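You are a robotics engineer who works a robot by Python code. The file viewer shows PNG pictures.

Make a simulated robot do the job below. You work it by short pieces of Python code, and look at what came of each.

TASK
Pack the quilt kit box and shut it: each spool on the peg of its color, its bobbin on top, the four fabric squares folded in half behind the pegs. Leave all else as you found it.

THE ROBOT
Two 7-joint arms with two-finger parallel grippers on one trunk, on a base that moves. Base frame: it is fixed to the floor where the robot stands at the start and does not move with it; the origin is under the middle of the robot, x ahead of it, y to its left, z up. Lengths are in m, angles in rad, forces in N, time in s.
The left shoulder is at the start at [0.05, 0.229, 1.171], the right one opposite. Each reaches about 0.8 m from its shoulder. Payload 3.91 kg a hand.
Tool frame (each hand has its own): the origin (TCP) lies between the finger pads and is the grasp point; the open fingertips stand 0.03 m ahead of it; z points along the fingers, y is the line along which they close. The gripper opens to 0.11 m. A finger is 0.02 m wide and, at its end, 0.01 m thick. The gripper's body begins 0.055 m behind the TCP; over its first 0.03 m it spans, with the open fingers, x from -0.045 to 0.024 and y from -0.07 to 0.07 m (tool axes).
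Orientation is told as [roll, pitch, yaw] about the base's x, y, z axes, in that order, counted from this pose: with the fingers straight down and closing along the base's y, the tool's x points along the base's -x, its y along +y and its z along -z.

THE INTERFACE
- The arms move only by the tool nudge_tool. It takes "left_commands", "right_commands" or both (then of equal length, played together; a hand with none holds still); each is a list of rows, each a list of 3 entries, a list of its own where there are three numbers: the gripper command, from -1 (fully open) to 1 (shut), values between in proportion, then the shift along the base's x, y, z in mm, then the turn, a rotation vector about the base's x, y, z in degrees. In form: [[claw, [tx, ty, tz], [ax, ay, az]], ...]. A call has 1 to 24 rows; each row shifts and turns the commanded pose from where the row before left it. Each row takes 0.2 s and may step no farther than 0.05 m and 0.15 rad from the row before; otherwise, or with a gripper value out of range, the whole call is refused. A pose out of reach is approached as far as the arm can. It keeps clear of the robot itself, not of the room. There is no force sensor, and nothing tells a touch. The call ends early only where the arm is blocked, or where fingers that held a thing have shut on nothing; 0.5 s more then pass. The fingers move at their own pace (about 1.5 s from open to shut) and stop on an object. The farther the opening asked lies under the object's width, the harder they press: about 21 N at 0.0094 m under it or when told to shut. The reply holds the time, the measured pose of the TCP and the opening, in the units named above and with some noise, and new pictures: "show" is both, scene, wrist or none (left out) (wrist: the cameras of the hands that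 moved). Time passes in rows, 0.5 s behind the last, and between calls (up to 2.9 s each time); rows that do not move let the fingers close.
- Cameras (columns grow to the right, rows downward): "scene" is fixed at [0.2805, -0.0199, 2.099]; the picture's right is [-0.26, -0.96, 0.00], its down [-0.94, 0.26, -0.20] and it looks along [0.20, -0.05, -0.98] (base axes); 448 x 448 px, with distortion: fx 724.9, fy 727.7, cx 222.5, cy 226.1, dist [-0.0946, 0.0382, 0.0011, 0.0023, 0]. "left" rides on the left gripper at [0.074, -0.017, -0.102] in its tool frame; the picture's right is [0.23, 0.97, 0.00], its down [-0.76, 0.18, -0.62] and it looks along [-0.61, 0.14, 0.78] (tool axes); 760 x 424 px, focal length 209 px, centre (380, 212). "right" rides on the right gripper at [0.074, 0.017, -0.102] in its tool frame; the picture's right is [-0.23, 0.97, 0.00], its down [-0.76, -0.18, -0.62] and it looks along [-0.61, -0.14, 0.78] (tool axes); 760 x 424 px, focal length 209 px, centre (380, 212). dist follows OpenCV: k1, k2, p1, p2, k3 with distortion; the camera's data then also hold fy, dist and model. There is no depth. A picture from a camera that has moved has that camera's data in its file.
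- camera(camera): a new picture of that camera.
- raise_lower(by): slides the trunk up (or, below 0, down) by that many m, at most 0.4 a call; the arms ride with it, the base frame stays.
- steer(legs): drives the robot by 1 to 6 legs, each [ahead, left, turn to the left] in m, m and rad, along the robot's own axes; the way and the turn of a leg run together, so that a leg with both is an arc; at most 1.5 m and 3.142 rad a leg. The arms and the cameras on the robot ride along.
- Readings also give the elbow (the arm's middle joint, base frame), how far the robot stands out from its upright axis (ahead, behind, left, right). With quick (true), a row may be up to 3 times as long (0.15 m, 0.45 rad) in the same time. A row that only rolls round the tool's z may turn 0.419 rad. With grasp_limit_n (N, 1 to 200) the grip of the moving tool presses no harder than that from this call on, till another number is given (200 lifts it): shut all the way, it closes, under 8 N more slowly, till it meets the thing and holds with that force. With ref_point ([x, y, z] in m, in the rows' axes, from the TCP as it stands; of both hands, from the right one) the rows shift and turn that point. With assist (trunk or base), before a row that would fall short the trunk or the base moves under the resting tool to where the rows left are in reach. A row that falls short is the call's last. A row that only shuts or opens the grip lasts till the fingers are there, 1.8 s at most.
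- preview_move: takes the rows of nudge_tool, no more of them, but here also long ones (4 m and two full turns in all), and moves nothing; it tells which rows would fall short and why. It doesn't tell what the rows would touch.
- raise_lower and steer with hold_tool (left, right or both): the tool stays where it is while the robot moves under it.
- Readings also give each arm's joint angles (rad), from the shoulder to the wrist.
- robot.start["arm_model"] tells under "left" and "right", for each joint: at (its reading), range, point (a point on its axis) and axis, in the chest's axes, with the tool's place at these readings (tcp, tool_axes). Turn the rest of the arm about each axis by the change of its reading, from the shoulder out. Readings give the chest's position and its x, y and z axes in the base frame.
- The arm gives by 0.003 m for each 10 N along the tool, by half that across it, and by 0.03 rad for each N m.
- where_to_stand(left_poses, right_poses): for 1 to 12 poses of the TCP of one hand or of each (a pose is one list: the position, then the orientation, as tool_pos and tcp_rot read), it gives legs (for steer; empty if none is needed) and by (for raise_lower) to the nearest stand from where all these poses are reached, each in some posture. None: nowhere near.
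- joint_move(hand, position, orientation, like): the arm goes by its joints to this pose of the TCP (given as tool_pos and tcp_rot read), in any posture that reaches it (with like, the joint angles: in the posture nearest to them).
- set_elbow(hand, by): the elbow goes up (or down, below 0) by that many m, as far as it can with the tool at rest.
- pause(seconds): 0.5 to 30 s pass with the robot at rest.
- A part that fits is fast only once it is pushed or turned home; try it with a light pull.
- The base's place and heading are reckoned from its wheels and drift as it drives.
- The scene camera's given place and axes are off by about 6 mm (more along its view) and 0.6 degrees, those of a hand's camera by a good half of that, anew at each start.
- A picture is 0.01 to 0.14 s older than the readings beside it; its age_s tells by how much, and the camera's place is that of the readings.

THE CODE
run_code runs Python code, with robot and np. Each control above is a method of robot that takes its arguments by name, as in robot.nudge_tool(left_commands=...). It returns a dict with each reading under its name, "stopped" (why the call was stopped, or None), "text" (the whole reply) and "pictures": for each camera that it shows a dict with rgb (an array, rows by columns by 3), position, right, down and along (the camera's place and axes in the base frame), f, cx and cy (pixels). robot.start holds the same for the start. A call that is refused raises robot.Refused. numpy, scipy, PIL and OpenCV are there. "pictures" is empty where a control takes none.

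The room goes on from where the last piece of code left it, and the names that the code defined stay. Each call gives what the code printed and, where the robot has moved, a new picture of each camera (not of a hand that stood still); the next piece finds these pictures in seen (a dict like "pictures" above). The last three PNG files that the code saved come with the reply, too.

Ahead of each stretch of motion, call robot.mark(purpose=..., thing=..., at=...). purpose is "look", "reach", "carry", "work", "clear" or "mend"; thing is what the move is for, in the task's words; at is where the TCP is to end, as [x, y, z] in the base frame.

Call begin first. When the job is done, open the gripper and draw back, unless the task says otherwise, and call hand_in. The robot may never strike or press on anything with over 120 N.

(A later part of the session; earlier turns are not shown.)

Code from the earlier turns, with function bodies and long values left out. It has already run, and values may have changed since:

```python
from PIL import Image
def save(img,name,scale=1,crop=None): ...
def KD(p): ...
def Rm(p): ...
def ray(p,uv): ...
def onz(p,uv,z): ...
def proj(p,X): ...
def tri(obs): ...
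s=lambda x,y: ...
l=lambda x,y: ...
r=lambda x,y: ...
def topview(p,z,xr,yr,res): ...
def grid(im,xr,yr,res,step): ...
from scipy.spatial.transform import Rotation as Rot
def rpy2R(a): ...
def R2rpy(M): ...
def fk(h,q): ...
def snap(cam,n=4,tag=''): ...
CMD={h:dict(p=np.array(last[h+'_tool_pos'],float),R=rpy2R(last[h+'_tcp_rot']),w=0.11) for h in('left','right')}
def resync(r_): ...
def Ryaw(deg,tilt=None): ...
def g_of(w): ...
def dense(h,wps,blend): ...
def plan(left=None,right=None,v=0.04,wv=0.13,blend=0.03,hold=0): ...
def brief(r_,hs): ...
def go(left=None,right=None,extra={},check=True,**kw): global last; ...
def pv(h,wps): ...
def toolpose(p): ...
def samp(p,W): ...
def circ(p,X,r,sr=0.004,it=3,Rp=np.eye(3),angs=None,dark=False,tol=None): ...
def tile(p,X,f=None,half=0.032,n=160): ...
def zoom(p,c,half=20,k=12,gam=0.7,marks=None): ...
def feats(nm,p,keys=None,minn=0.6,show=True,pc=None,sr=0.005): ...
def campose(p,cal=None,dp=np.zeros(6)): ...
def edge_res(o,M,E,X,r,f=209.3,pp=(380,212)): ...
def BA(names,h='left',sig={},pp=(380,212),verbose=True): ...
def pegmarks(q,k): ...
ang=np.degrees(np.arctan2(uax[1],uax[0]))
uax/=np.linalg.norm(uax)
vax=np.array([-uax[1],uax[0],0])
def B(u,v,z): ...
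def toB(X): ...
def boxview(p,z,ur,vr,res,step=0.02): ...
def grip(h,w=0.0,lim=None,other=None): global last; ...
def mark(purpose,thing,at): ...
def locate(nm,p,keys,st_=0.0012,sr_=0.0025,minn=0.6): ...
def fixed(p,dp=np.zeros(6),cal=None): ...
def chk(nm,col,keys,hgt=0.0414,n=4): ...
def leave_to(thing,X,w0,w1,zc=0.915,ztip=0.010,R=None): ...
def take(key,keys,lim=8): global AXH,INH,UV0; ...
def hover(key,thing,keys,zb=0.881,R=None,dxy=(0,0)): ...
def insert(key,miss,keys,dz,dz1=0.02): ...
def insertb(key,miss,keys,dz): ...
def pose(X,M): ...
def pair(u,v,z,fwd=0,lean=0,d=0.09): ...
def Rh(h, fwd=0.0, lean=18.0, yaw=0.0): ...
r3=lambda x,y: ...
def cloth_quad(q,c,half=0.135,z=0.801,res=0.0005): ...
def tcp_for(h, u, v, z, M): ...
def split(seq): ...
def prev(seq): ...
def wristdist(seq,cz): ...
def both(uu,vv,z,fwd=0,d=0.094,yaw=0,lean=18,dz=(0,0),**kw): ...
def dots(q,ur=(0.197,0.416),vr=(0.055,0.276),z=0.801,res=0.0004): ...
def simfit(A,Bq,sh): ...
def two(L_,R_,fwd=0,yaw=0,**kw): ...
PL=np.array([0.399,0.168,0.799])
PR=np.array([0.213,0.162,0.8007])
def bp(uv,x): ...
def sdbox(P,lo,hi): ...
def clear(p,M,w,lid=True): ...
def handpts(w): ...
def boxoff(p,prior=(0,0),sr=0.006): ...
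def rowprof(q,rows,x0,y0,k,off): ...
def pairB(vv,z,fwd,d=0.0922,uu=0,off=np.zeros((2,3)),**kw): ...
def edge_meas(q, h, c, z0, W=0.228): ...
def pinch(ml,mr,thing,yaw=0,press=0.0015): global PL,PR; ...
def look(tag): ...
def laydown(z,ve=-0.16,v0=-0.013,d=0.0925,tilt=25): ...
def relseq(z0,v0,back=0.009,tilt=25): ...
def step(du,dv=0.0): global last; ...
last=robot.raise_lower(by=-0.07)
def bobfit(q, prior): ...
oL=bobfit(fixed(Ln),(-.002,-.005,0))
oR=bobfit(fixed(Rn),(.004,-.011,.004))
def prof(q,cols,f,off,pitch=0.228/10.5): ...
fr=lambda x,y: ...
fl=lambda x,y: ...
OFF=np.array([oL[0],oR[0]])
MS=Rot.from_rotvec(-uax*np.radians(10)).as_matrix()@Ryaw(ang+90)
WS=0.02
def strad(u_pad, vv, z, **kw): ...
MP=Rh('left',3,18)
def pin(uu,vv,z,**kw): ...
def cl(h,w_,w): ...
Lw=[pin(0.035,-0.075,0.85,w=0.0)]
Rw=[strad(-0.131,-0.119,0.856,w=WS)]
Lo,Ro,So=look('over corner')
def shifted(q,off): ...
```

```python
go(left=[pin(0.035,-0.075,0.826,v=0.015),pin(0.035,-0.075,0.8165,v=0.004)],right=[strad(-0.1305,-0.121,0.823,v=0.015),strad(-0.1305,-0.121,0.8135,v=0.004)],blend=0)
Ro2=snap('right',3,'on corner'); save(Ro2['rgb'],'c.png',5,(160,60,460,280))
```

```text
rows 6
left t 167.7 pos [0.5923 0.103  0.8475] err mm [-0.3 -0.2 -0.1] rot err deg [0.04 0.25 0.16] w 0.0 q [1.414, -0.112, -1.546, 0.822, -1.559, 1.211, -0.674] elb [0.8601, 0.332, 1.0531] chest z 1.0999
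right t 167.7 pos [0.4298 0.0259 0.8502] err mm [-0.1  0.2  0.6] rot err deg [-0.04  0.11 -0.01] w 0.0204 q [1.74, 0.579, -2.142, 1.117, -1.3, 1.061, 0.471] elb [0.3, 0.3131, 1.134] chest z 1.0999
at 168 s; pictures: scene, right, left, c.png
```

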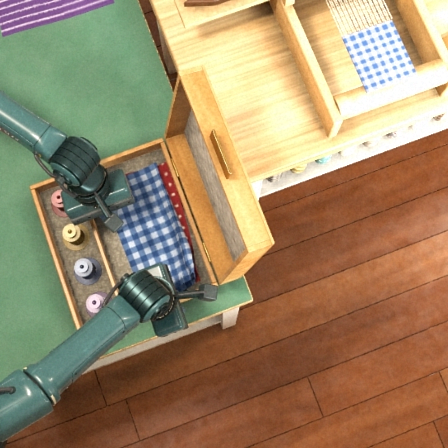

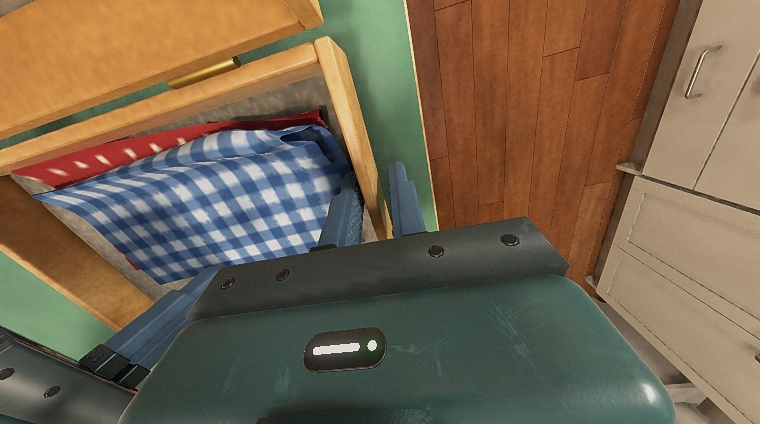

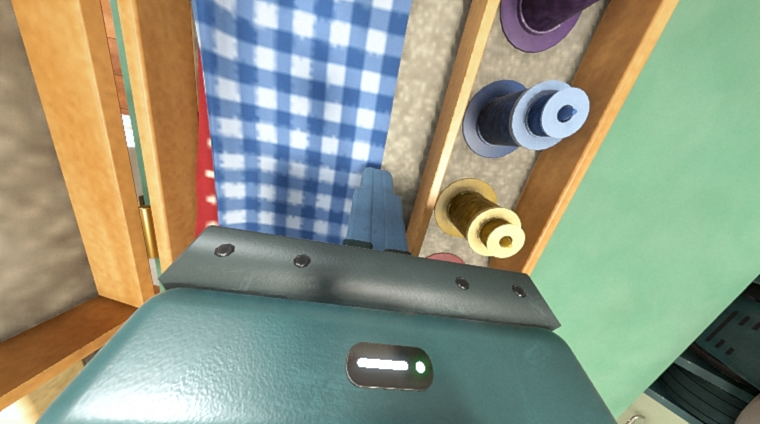

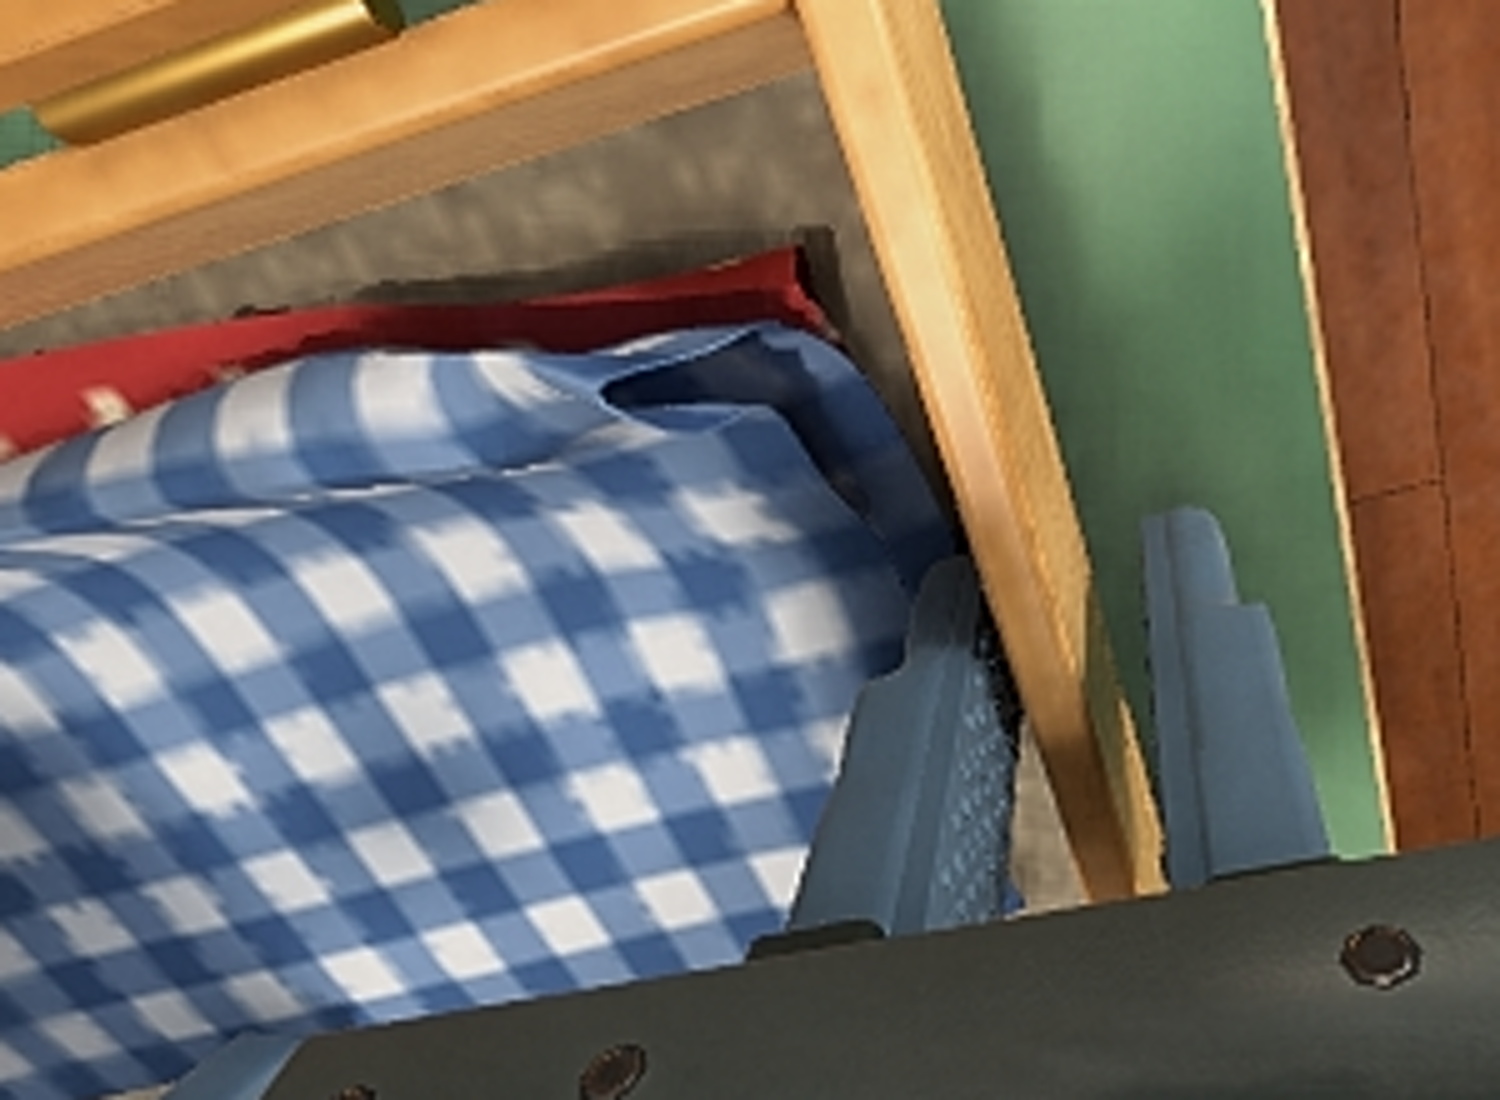

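```python
go(left=[pin(0.035,-0.075,0.8135)],right=[strad(-0.1305,-0.121,0.8118)],blend=0)
```

```text
rows 1
left t 168.7 pos [0.592  0.1026 0.8449] err mm [-0.6 -0.6  0.3] rot err deg [-0.07  0.24  0.19] w 0.0 q [1.41, -0.115, -1.548, 0.815, -1.559, 1.208, -0.679] elb [0.8589, 0.3321, 1.0509] chest z 1.0998
right t 168.7 pos [0.4298 0.0259 0.8501] err mm [-0.1  0.2  2.2] rot err deg [-0.03 -0.    0.01] w 0.0203 q [1.738, 0.581, -2.14, 1.115, -1.3, 1.059, 0.468] elb [0.3, 0.3131, 1.134] chest z 1.0998
at 169 s; pictures: scene
```

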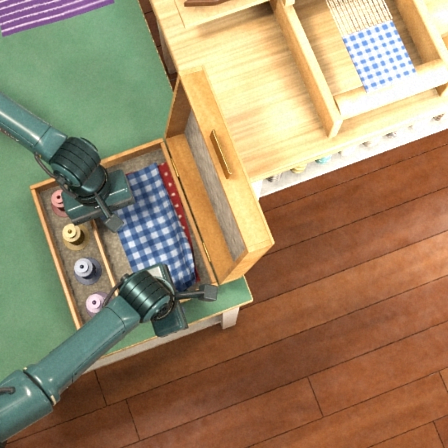

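```python
go(left=[pin(0.035,-0.075,0.8118,v=0.001),pin(0.035,-0.075,0.8118)],right=[strad(-0.1305,-0.121,0.8122,v=0.001),strad(-0.1295,-0.085,0.8122,v=0.006)],blend=0)
Lo3,Ro3,So3=look('corner slid'); save(Ro3['rgb'],'c.png',5,(100,20,460,280))
Image.fromarray(boxview(shifted(fixed(Ro3),OFF[1]),.813,(-0.16,0.0),(-0.22,-0.04),0.0002,0.01)).save('a.png')
```

```text
rows 9
left t 170.7 pos [0.5919 0.1024 0.8448] err mm [-0.7 -0.8  1.9] rot err deg [-0.19  0.35  0.23] w 0.0 q [1.408, -0.115, -1.546, 0.815, -1.56, 1.206, -0.679] elb [0.8589, 0.3321, 1.0509] chest z 1.0998
right t 170.7 pos [0.4276 0.0608 0.8496] err mm [ 0.1 -0.8  1.3] rot err deg [-0.2  -0.02 -0.1 ] w 0.0204 q [1.801, 0.677, -2.178, 1.335, -1.375, 1.026, 0.597] elb [0.273, 0.3289, 1.1461] chest z 1.0998
at 171 s; pictures: scene, right, c.png, a.png
```

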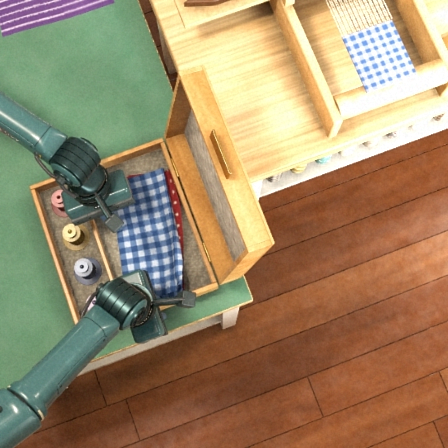

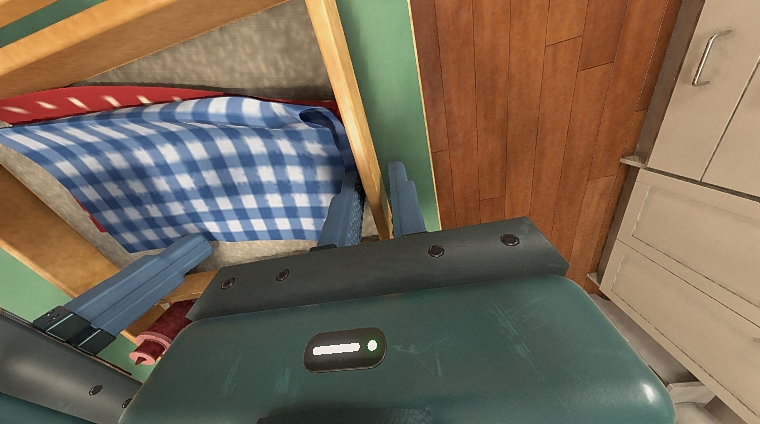

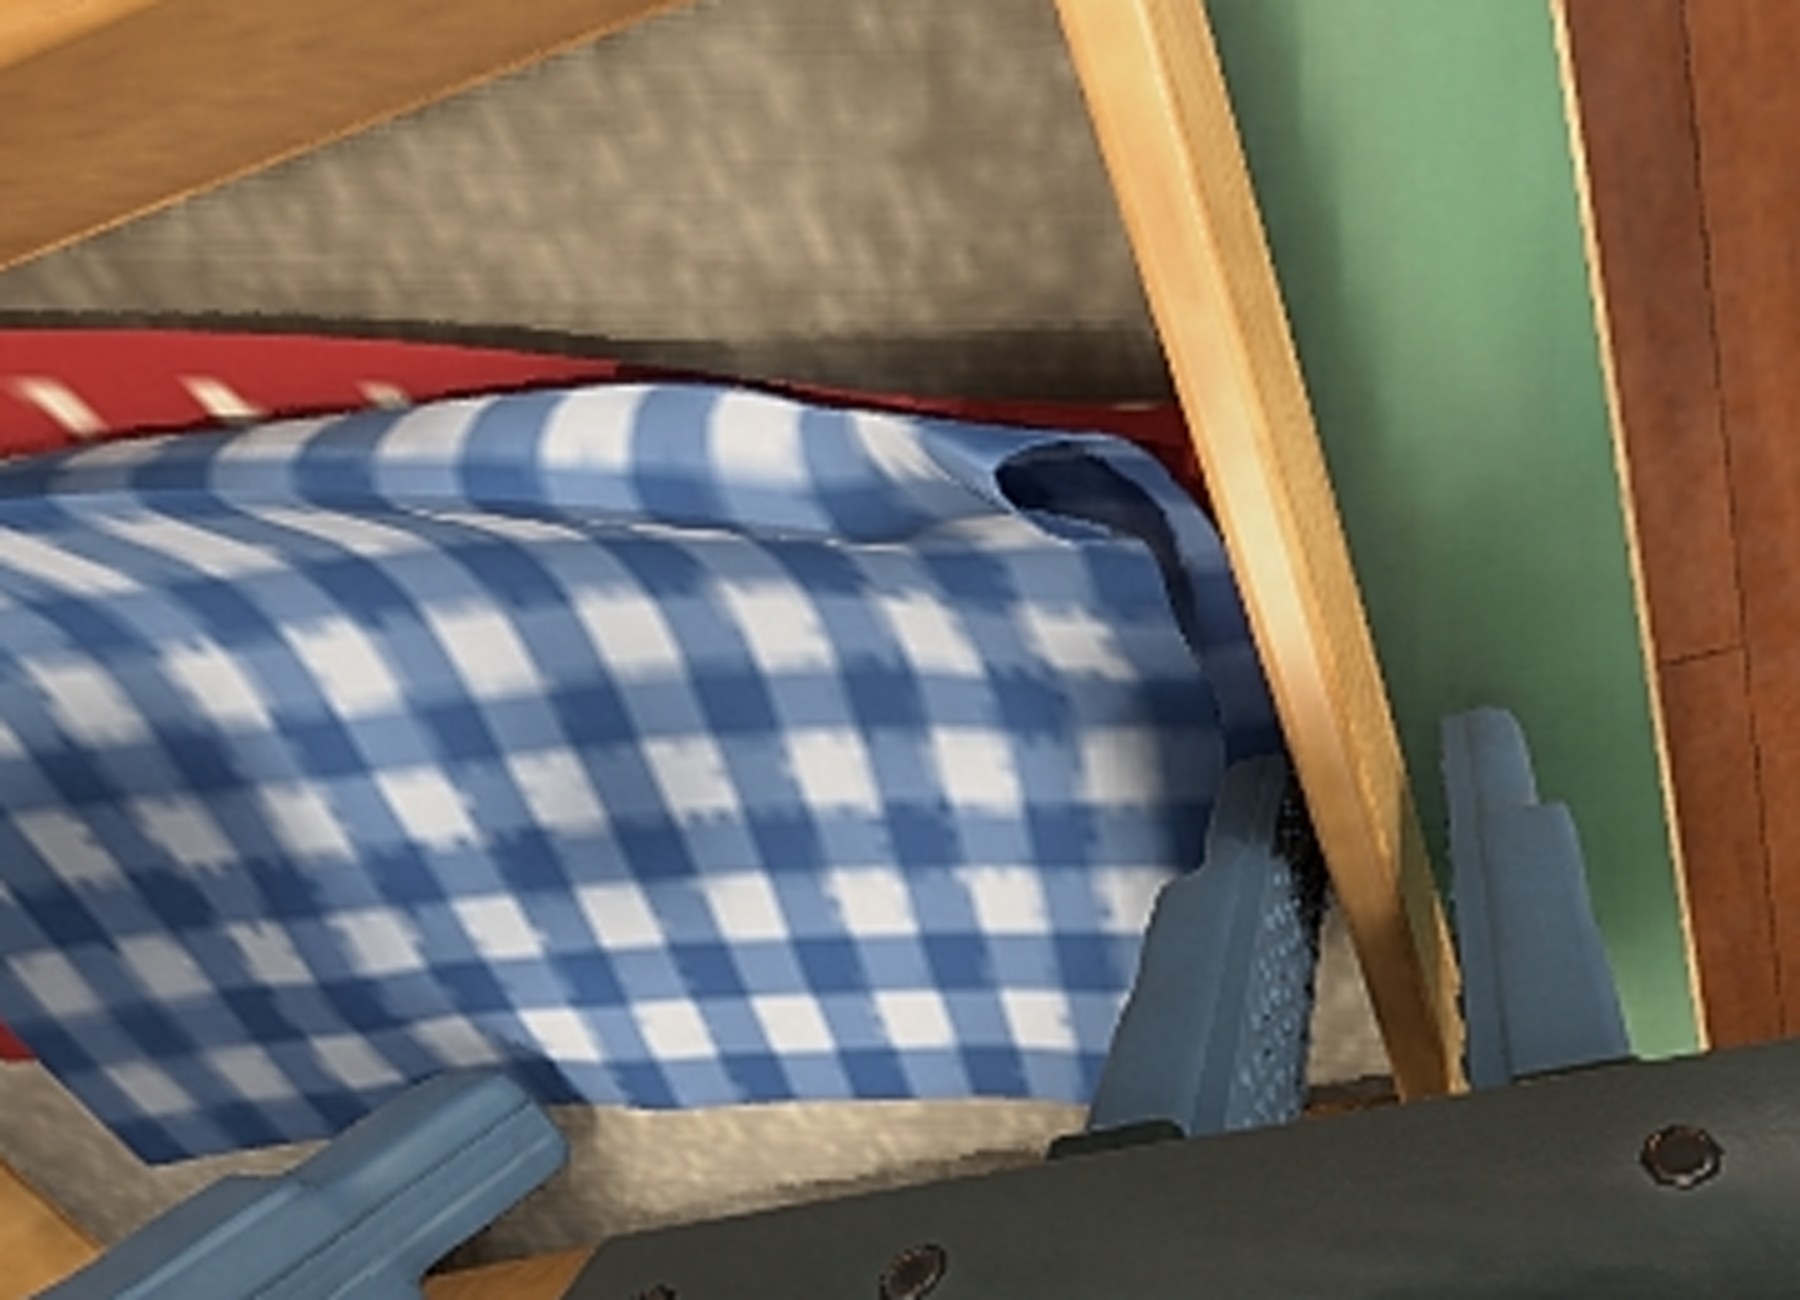

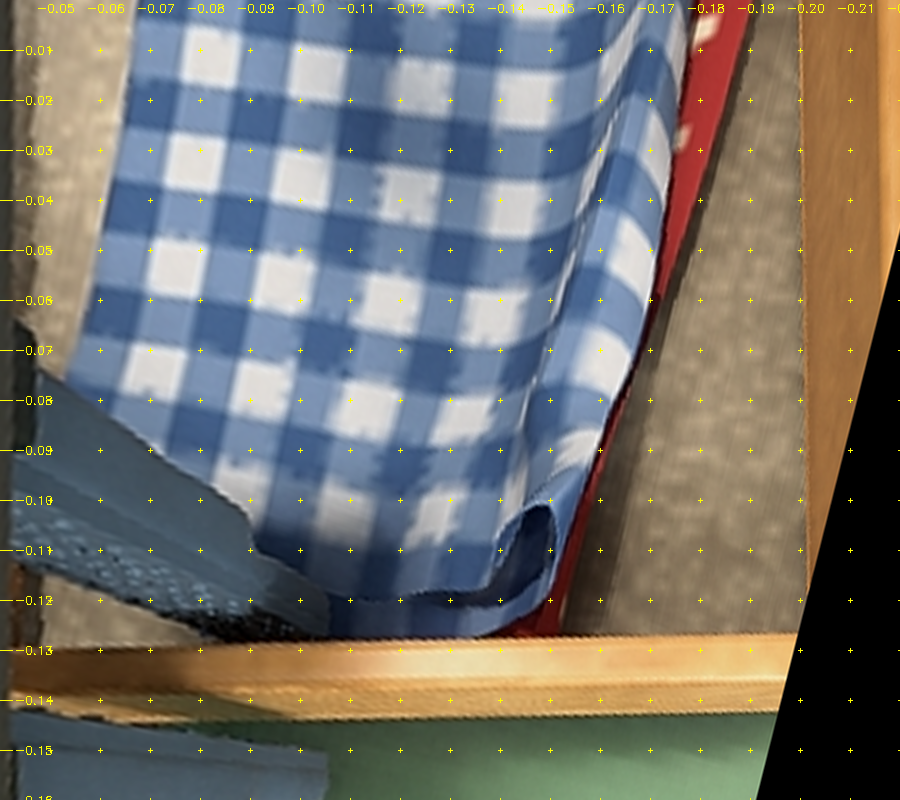

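```python
def rpose(uu,vv,z,fwd=10,yaw=0,lean=18,**kw):
    M=Rh('right',fwd,lean,yaw); return dict(p=tcp_for('right',*(np.array([uu,vv,z])+OFF[1]),M),R=M,**kw)
Rw=[strad(-0.1295,-0.085,0.865,v=0.02,b=0.01),rpose(-0.085,-0.15,0.868,12,-12,14,w=0.034)]
Lw=[pin(0.035,-0.075,0.865,v=0.02,b=0.02),dict(pairB(-0.02,0.93,5,uu=0.12,off=OFF)[0],w=0.03)]
print(cl('right',Rw[1],0.034),cl('right',rpose(-0.085,-0.15,0.825,12,-12,14),0.034))
mark('mend','blue fabric square',rpose(-0.085,-0.15,0.825,12,-12,14)['p'])
go(left=Lw,right=Rw,v=0.035)
Lp,Rp,Sp=look('over loop')
print(bobfit(fixed(Rp),OFF[1]))
Image.fromarray(boxview(shifted(fixed(Rp),OFF[1]),.816,(-0.15,0.07),(-0.22,-0.02),0.00025,0.02)).save('a.png')
SOFF=np.array([0.002,-0.0105,0]); Image.fromarray(boxview(shifted(Sp,SOFF),0.818,(-0.17,0.17),(-0.25,0.07),0.0004,0.02)).save('b.png')
```

```text
('lid', np.float64(33.3)) ('back', np.float64(20.1))
rows 15
left t 174.9 pos [0.7632 0.175  0.9598] err mm [-0.6 -0.7 -1.2] rot err deg [0.13 0.3  0.09] w 0.0301 q [1.571, 0.552, -1.447, 1.625, -1.484, 1.375, -0.513] elb [1.057, 0.379, 1.1022] chest z 1.1
right t 174.9 pos [0.4899 0.0121 0.9022] err mm [-0.7 -0.8 -1.4] rot err deg [-0.13  0.   -0.08] w 0.0337 q [1.719, 0.585, -1.92, 1.119, -1.279, 1.07, -0.911] elb [0.3009, 0.313, 1.1331] chest z 1.1
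(array([ 0.0045, -0.0122,  0.0053]), 2)
at 175 s; pictures: scene, right, left, a.png, b.png
```

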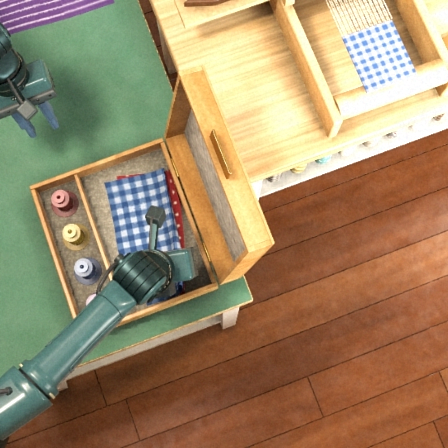

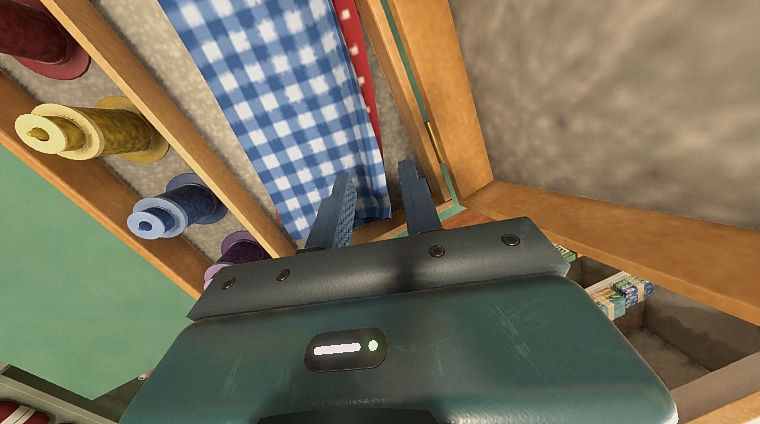

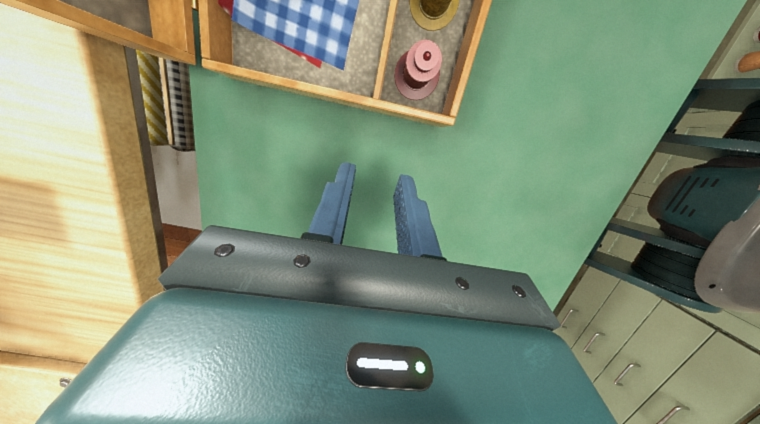

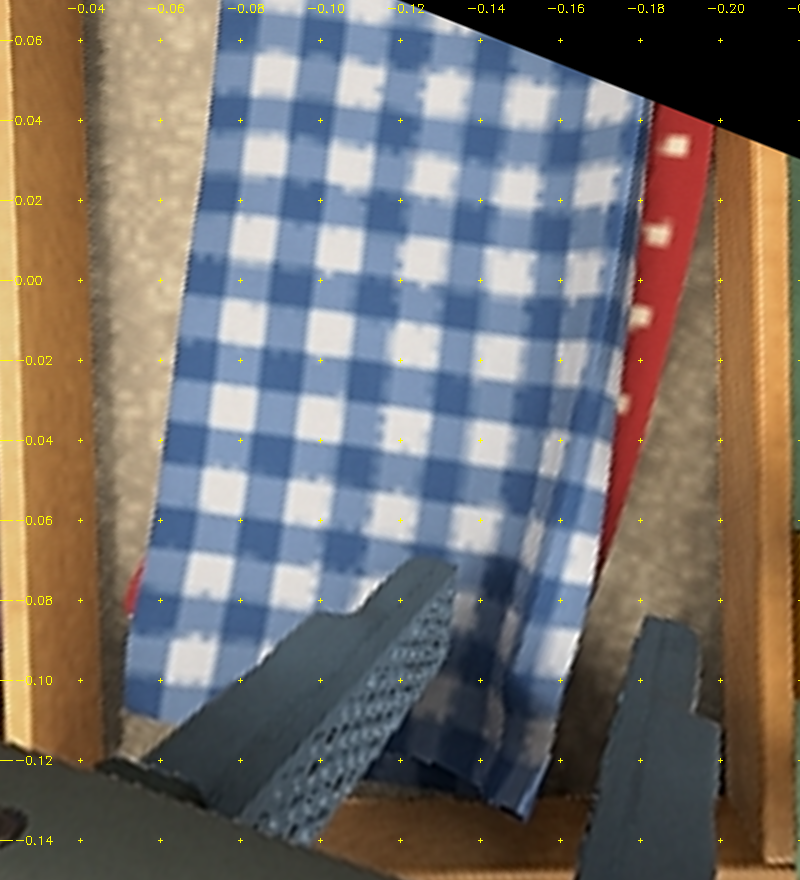

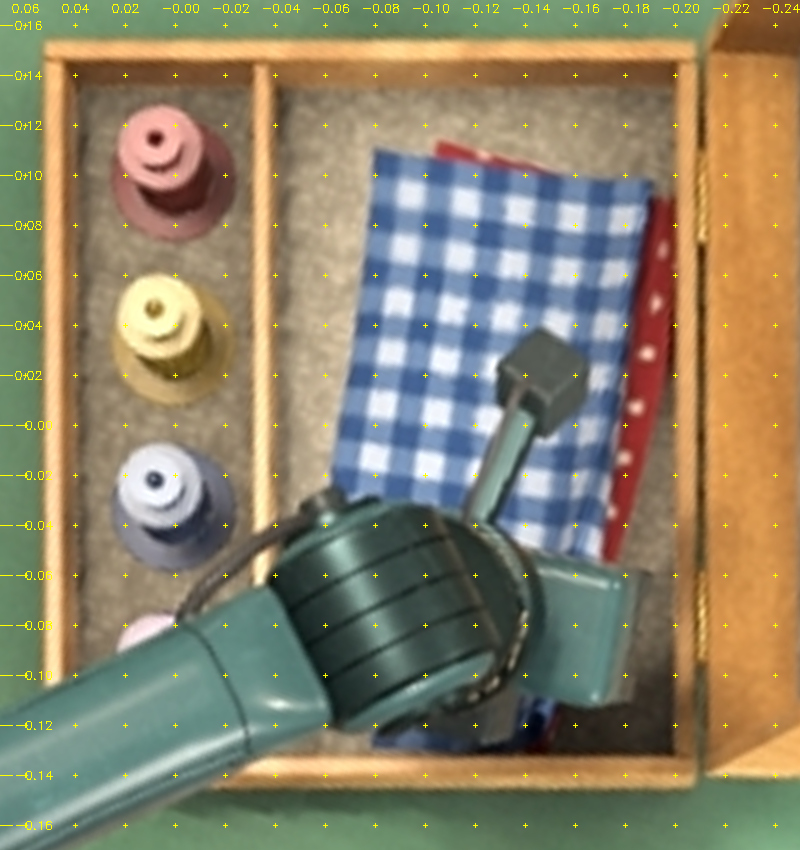

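```python
OFF[1]=[0.0045,-0.0128,0.005]
go(right=[rpose(-0.085,-0.154,0.84,10,-12,14,w=0.03,v=0.015),rpose(-0.085,-0.154,0.826,10,-12,14,v=0.008)],blend=0)
Rq=snap('right',3,'around loop')
grip('right',0.0)
Rq2=snap('right',3,'loop pinched')
Image.fromarray(np.hstack([zoom(Rq,(345,150),110,4,.7),zoom(Rq2,(345,150),110,4,.7)])).save('a.png')
```

```text
rows 5
right t 176.2 pos [0.4901 0.0082 0.8602] err mm [-0.8 -0.8 -1.8] rot err deg [-0.18 -0.01 -0.12] w 0.0305 q [1.628, 0.545, -1.911, 1.03, -1.265, 1.044, -0.963] elb [0.3119, 0.306, 1.1089] chest z 1.1
right t 177.2 pos [0.4905 0.0084 0.8606] err mm [-0.4 -0.6 -1.4] rot err deg [-0.18 -0.01 -0.01] w 0.0021 q [1.628, 0.545, -1.911, 1.03, -1.265, 1.044, -0.963] elb [0.3119, 0.306, 1.1089] chest z 1.1
at 177 s; pictures: scene, right, a.png
```

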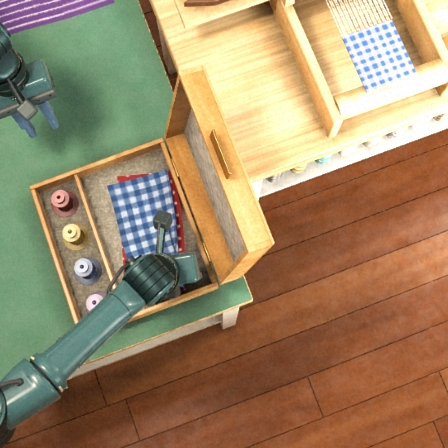

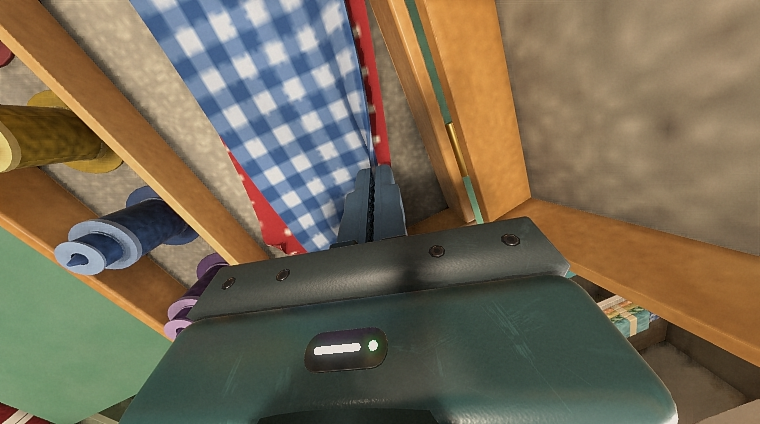

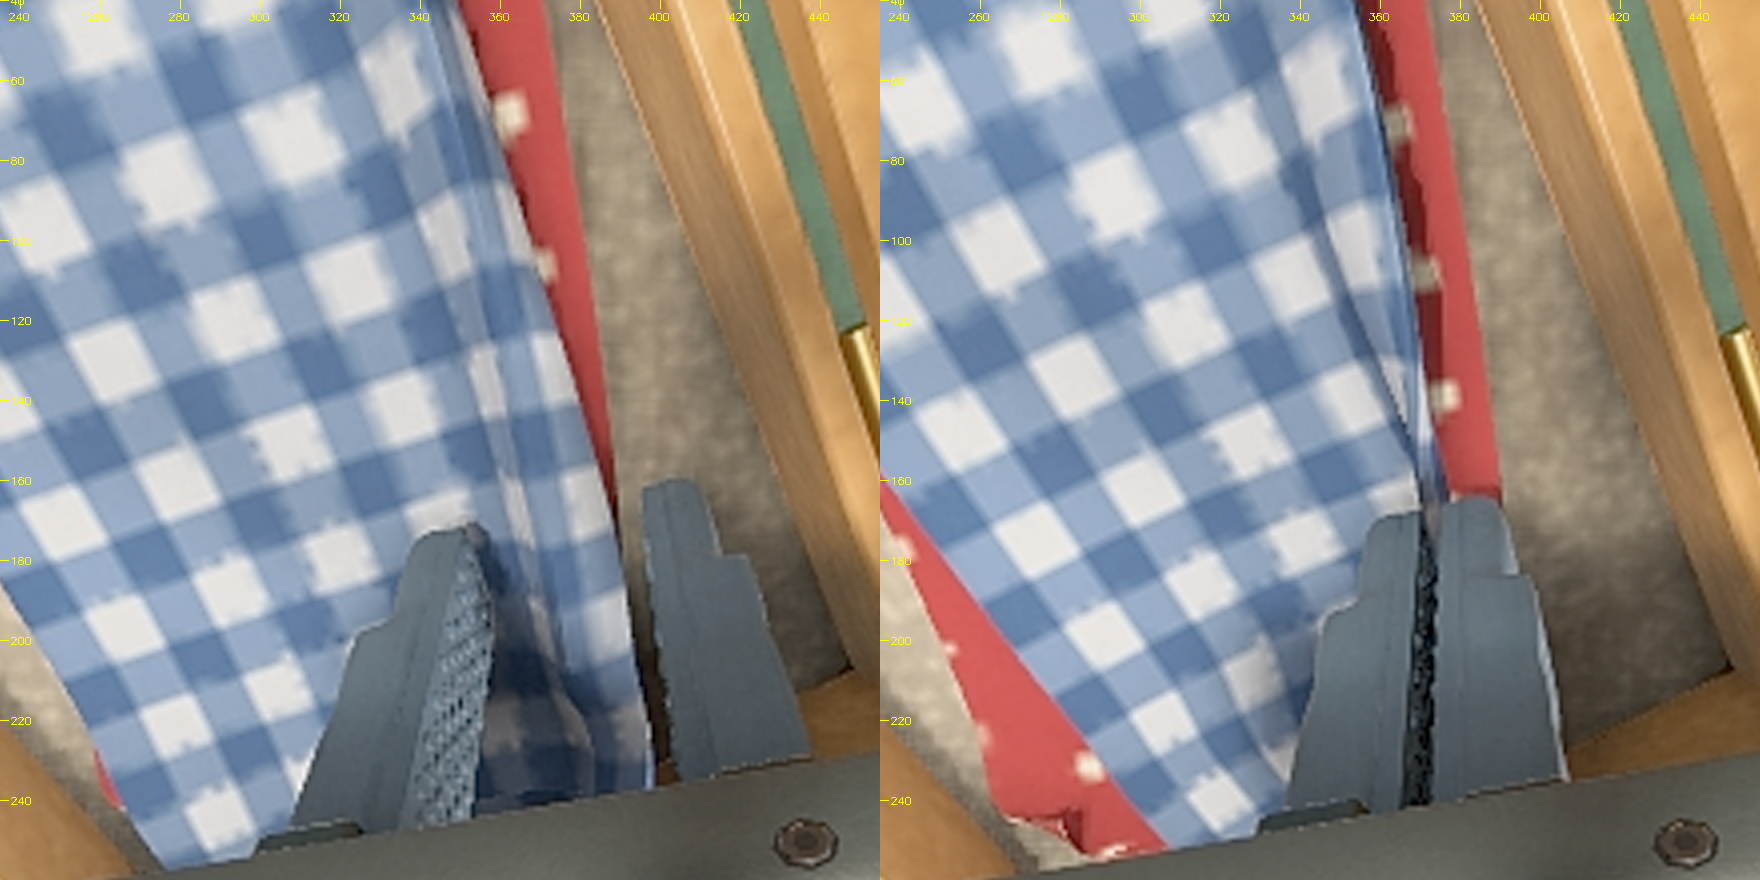

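```python
Sq=snap('scene',10,'loop pinched')
Image.fromarray(boxview(shifted(fixed(Rq2),OFF[1]),.816,(-0.15,0.07),(-0.22,-0.02),0.00025,0.02)).save('a.png')
Image.fromarray(boxview(shifted(Sq,SOFF),0.818,(-0.17,0.17),(-0.25,0.07),0.0004,0.02)).save('b.png')
```

```text
at 177 s; pictures: a.png, b.png
```

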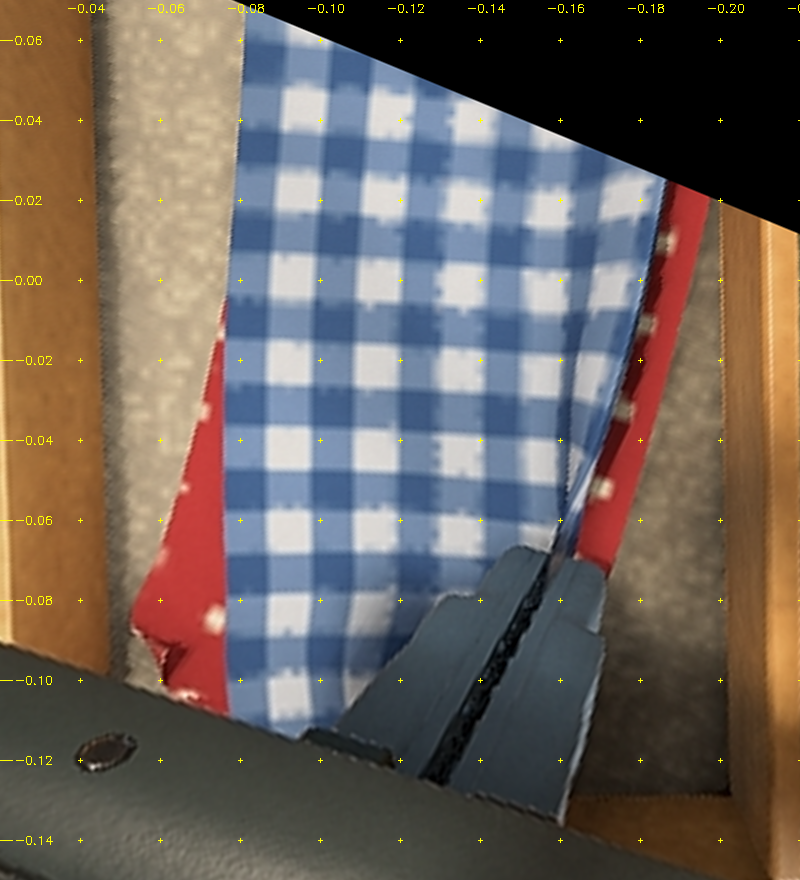

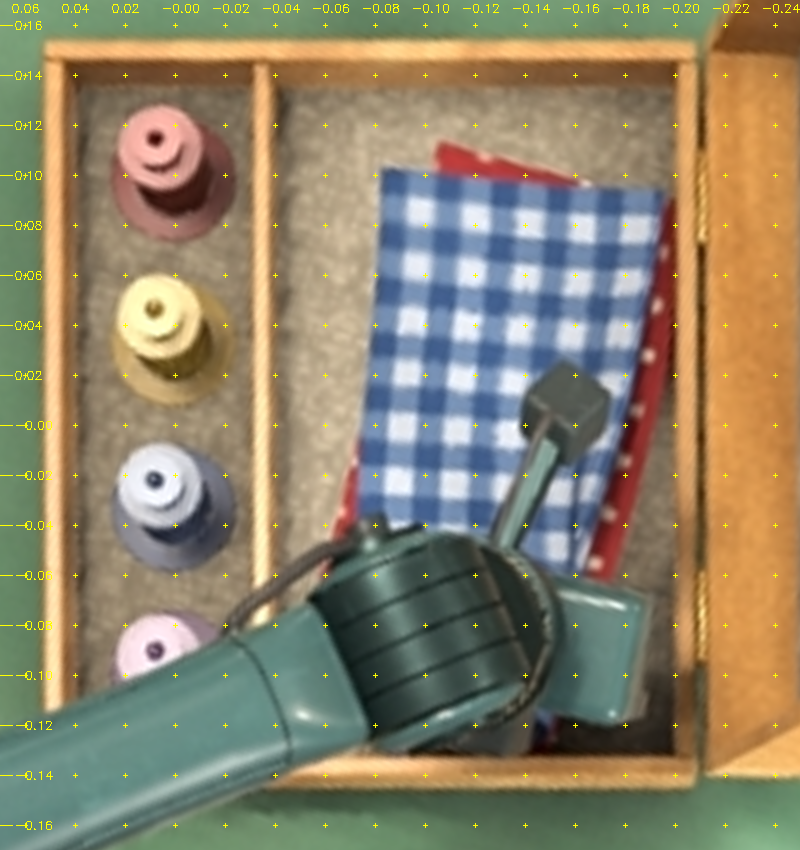

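```python
grip('right',0.013)
seq=[rpose(-0.085,-0.177,0.831,12,-4,14,v=0.008,b=0.003),rpose(-0.085,-0.177,0.87,14,0,16,v=0.02,b=0.012)]
print(cl('right',seq[0],0.013),cl('right',seq[1],0.013))
e_=pairB(-0.02,0.93,5,uu=0.12,off=OFF)
mark('clear','blue fabric square',e_[1]['p'])
go(right=seq+[dict(pairB(-0.10,0.925,12,uu=0.07,off=OFF)[1],v=0.035),dict(e_[1],w=0.03)],blend=0.03)
Sr=snap('scene',10,'blue mended'); Rr=snap('right',3,'blue mended')
Image.fromarray(boxview(shifted(Sr,SOFF),0.818,(-0.17,0.17),(-0.25,0.07),0.0004,0.02)).save('b.png')
```

```text
right t 177.9 pos [0.4899 0.0086 0.8602] err mm [-1.  -0.4 -1.8] rot err deg [-0.18 -0.01 -0.12] w 0.0132 q [1.628, 0.545, -1.911, 1.031, -1.265, 1.044, -0.963] elb [0.3119, 0.306, 1.1089] chest z 1.0999
('back', np.float64(5.5)) ('lid', np.float64(12.8))
rows 12
right t 180.6 pos [0.5865 0.1496 0.9653] err mm [-1.  -1.  -1.2] rot err deg [-0.37  0.18 -0.21] w 0.0302 q [1.904, 0.649, -1.89, 1.641, -1.192, 1.141, -0.681] elb [0.282, 0.332, 1.1782] chest z 1.0997
at 181 s; pictures: scene, right, b.png
```

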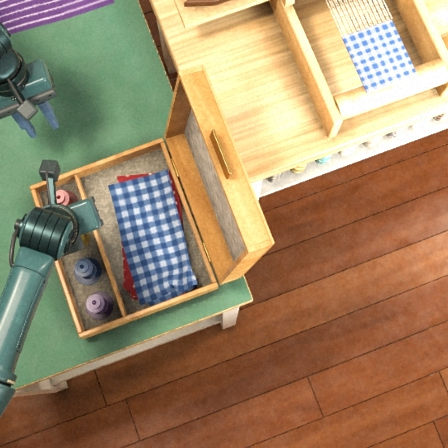

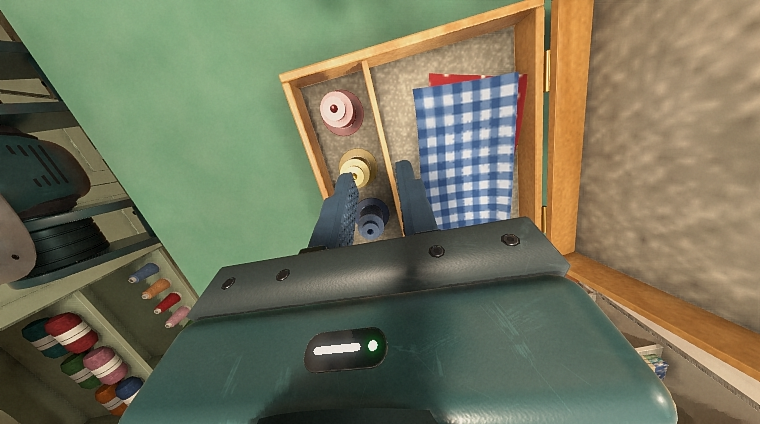

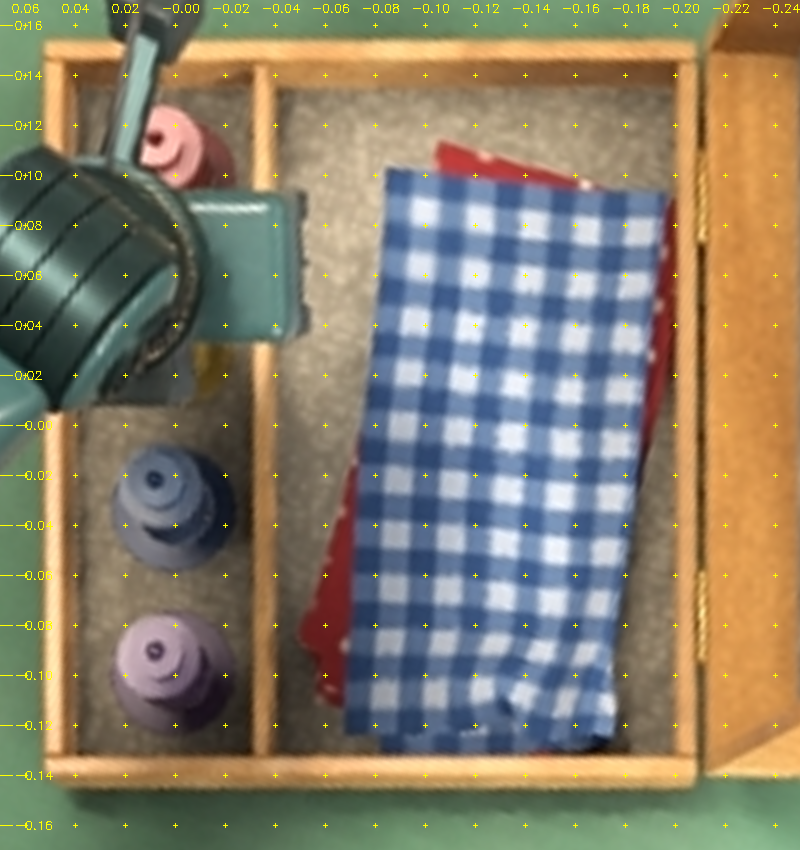

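```python
u0=toB(np.array(last['chest position']))[0]; du=0.365-u0; print(u0,du)
uc=0.568-du
seq=[both(uc,0.166,0.875,yaw=-2,w=0.05)]
prev(seq+[both(uc,0.166,0.80,yaw=-2),both(uc,0.166,0.97,yaw=-2)])
mark('reach','yellow fabric square',both(0.568,0.17,0.80)[0]['p'])
go(**split([both(uc-0.1,0.11,0.92,yaw=-2,w=0.05)]+seq),blend=0.05)
step(du)
Lm=snap('left',4,'over yellow'); Rm_=snap('right',4,'over yellow')
ml=edge_meas(fixed(Lm),'left',(.568,.17),.8015); mr=edge_meas(fixed(Rm_),'right',(.568,.166),.804); print(ml,mr)
Image.fromarray(np.hstack([boxview(p,z,(0.42,0.72),(0.02,0.32),0.0005,0.02) for p,z in((fixed(Lm),ml['z']),(fixed(Rm_),mr['z']))])).save('a.png')
```

```text
0.14532429649167594 0.21967570350832405
every row is in reach
rows 9
left t 183.0 pos [0.9759 0.38   0.905 ] err mm [-1.2 -0.9 -1.6] rot err deg [0.1  0.11 0.19] w 0.0491 q [1.403, 1.536, -1.457, 2.264, -1.36, 1.335, -0.911] elb [1.1961, 0.637, 1.0968] chest z 1.1004
right t 183.0 pos [0.7895 0.3689 0.9043] err mm [-0.4 -0.9 -2.3] rot err deg [-0.17  0.11 -0.02] w 0.0494 q [1.932, 0.047, -1.916, 1.939, -1.431, 0.848, 0.302] elb [0.462, 0.302, 1.2039] chest z 1.1004
2, 0.0, 1.0]] | base [0.3623 0.4775 1.1003] [0.8686, 0.6847, -1.477]
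{'mid': np.float64(0.16940000000000005), 'z': np.float64(0.7999272740002015), 'edge': np.float64(0.6852), 'w': np.float64(0.22840000000000005)} {'mid': np.float64(0.17160000000000003), 'z': np.float64(0.8032183826999502), 'edge': np.float64(0.45919999999999994), 'w': np.float64(0.22799999999999998)}
at 186 s; pictures: scene, right, left, a.png
```

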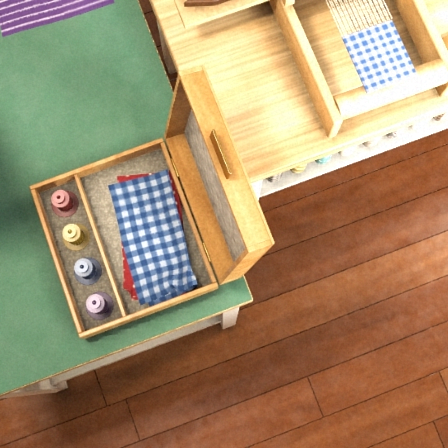

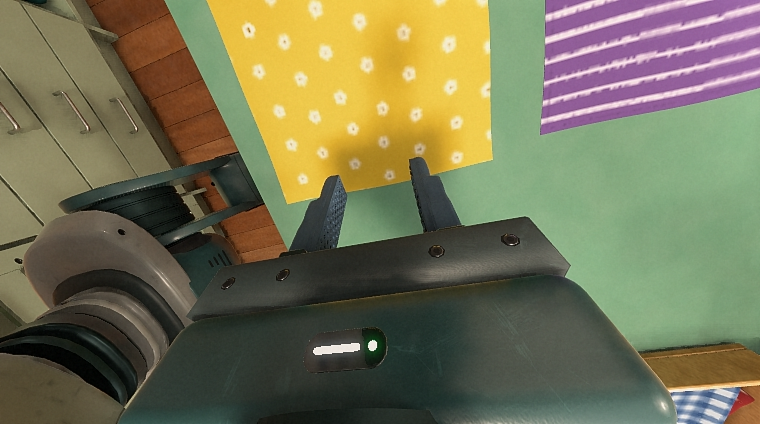

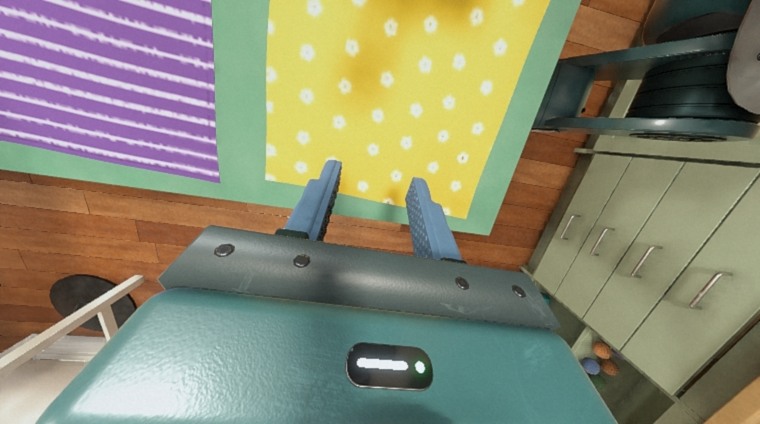

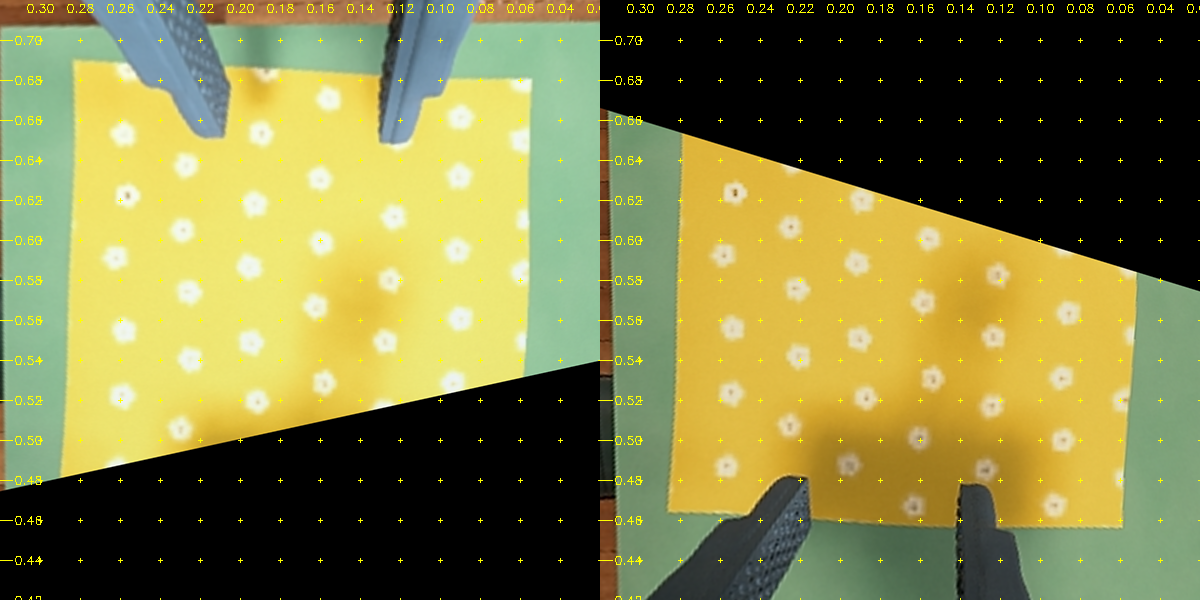

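```python
def pinch(ml,mr,thing,yaw=0,press=0.0008,w=0.045):
    global PL,PR
    PL=np.array([ml['edge']-0.02,ml['mid'],ml['z']-press]); PR=np.array([mr['edge']+0.02,mr['mid'],mr['z']-press])
    mark('reach',thing,two(PL,PR,yaw=yaw)[0]['p'])
    go(**split([two(PL+[0,0,.03],PR+[0,0,.03],yaw=yaw,v=0.025,w=w),two(PL+[0,0,.007],PR+[0,0,.007],yaw=yaw,v=0.015),two(PL,PR,yaw=yaw,v=0.005)]),blend=0.005)
    e=[last[h+'_tool_pos'][2]-CMD[h]['p'][2] for h in('left','right')]
    if min(e)<0.0012: print('light contact',e); return False
    mark('work',thing,CMD['left']['p']); grip('left',0.0,200,other='right'); return True
pinch(ml,mr,'yellow fabric square',yaw=-1.8)
Ld3=snap('left',3,'pinched yellow'); Rd3=snap('right',3,'pinched yellow')
Image.fromarray(np.hstack([boxview(p,z,(0.42,0.72),(0.02,0.32),0.0005,0.02) for p,z in((fixed(Ld3),ml['z']),(fixed(Rd3),mr['z']))])).save('a.png')
```

```text
rows 7
left t 187.5 pos [1.1985 0.4083 0.8338] err mm [ 0.1 -0.2  3.1] rot err deg [ 0.1   0.11 -0.24] w 0.0451 q [1.244, 1.534, -1.564, 2.227, -1.508, 1.14, -0.977] elb [1.412, 0.6581, 1.09] chest z 1.1004
right t 187.5 pos [1.0137 0.3926 0.8357] err mm [ 0.2 -0.6  1.7] rot err deg [-0.09 -0.23 -0.03] w 0.0426 q [1.805, -0.037, -2.04, 1.876, -1.604, 0.75, 0.375] elb [0.7028, 0.3171, 1.1629] chest z 1.1004
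left t 192.7 pos [1.1983 0.4083 0.8338] err mm [-0.1 -0.2  3.1] rot err deg [-0.12  0.1   0.18] w 0.0021 q [1.243, 1.538, -1.562, 2.231, -1.511, 1.134, -0.97] elb [1.4121, 0.659, 1.0909] chest z 1.1003
right t 192.7 pos [1.0139 0.3932 0.8357] err mm [ 0.4 -0.   1.7] rot err deg [ 0.01 -0.22  0.12] w 0.002 q [1.803, -0.037, -2.039, 1.876, -1.602, 0.752, 0.372] elb [0.7028, 0.3171, 1.1629] chest z 1.1003
at 193 s; pictures: scene, right, left, a.png
```

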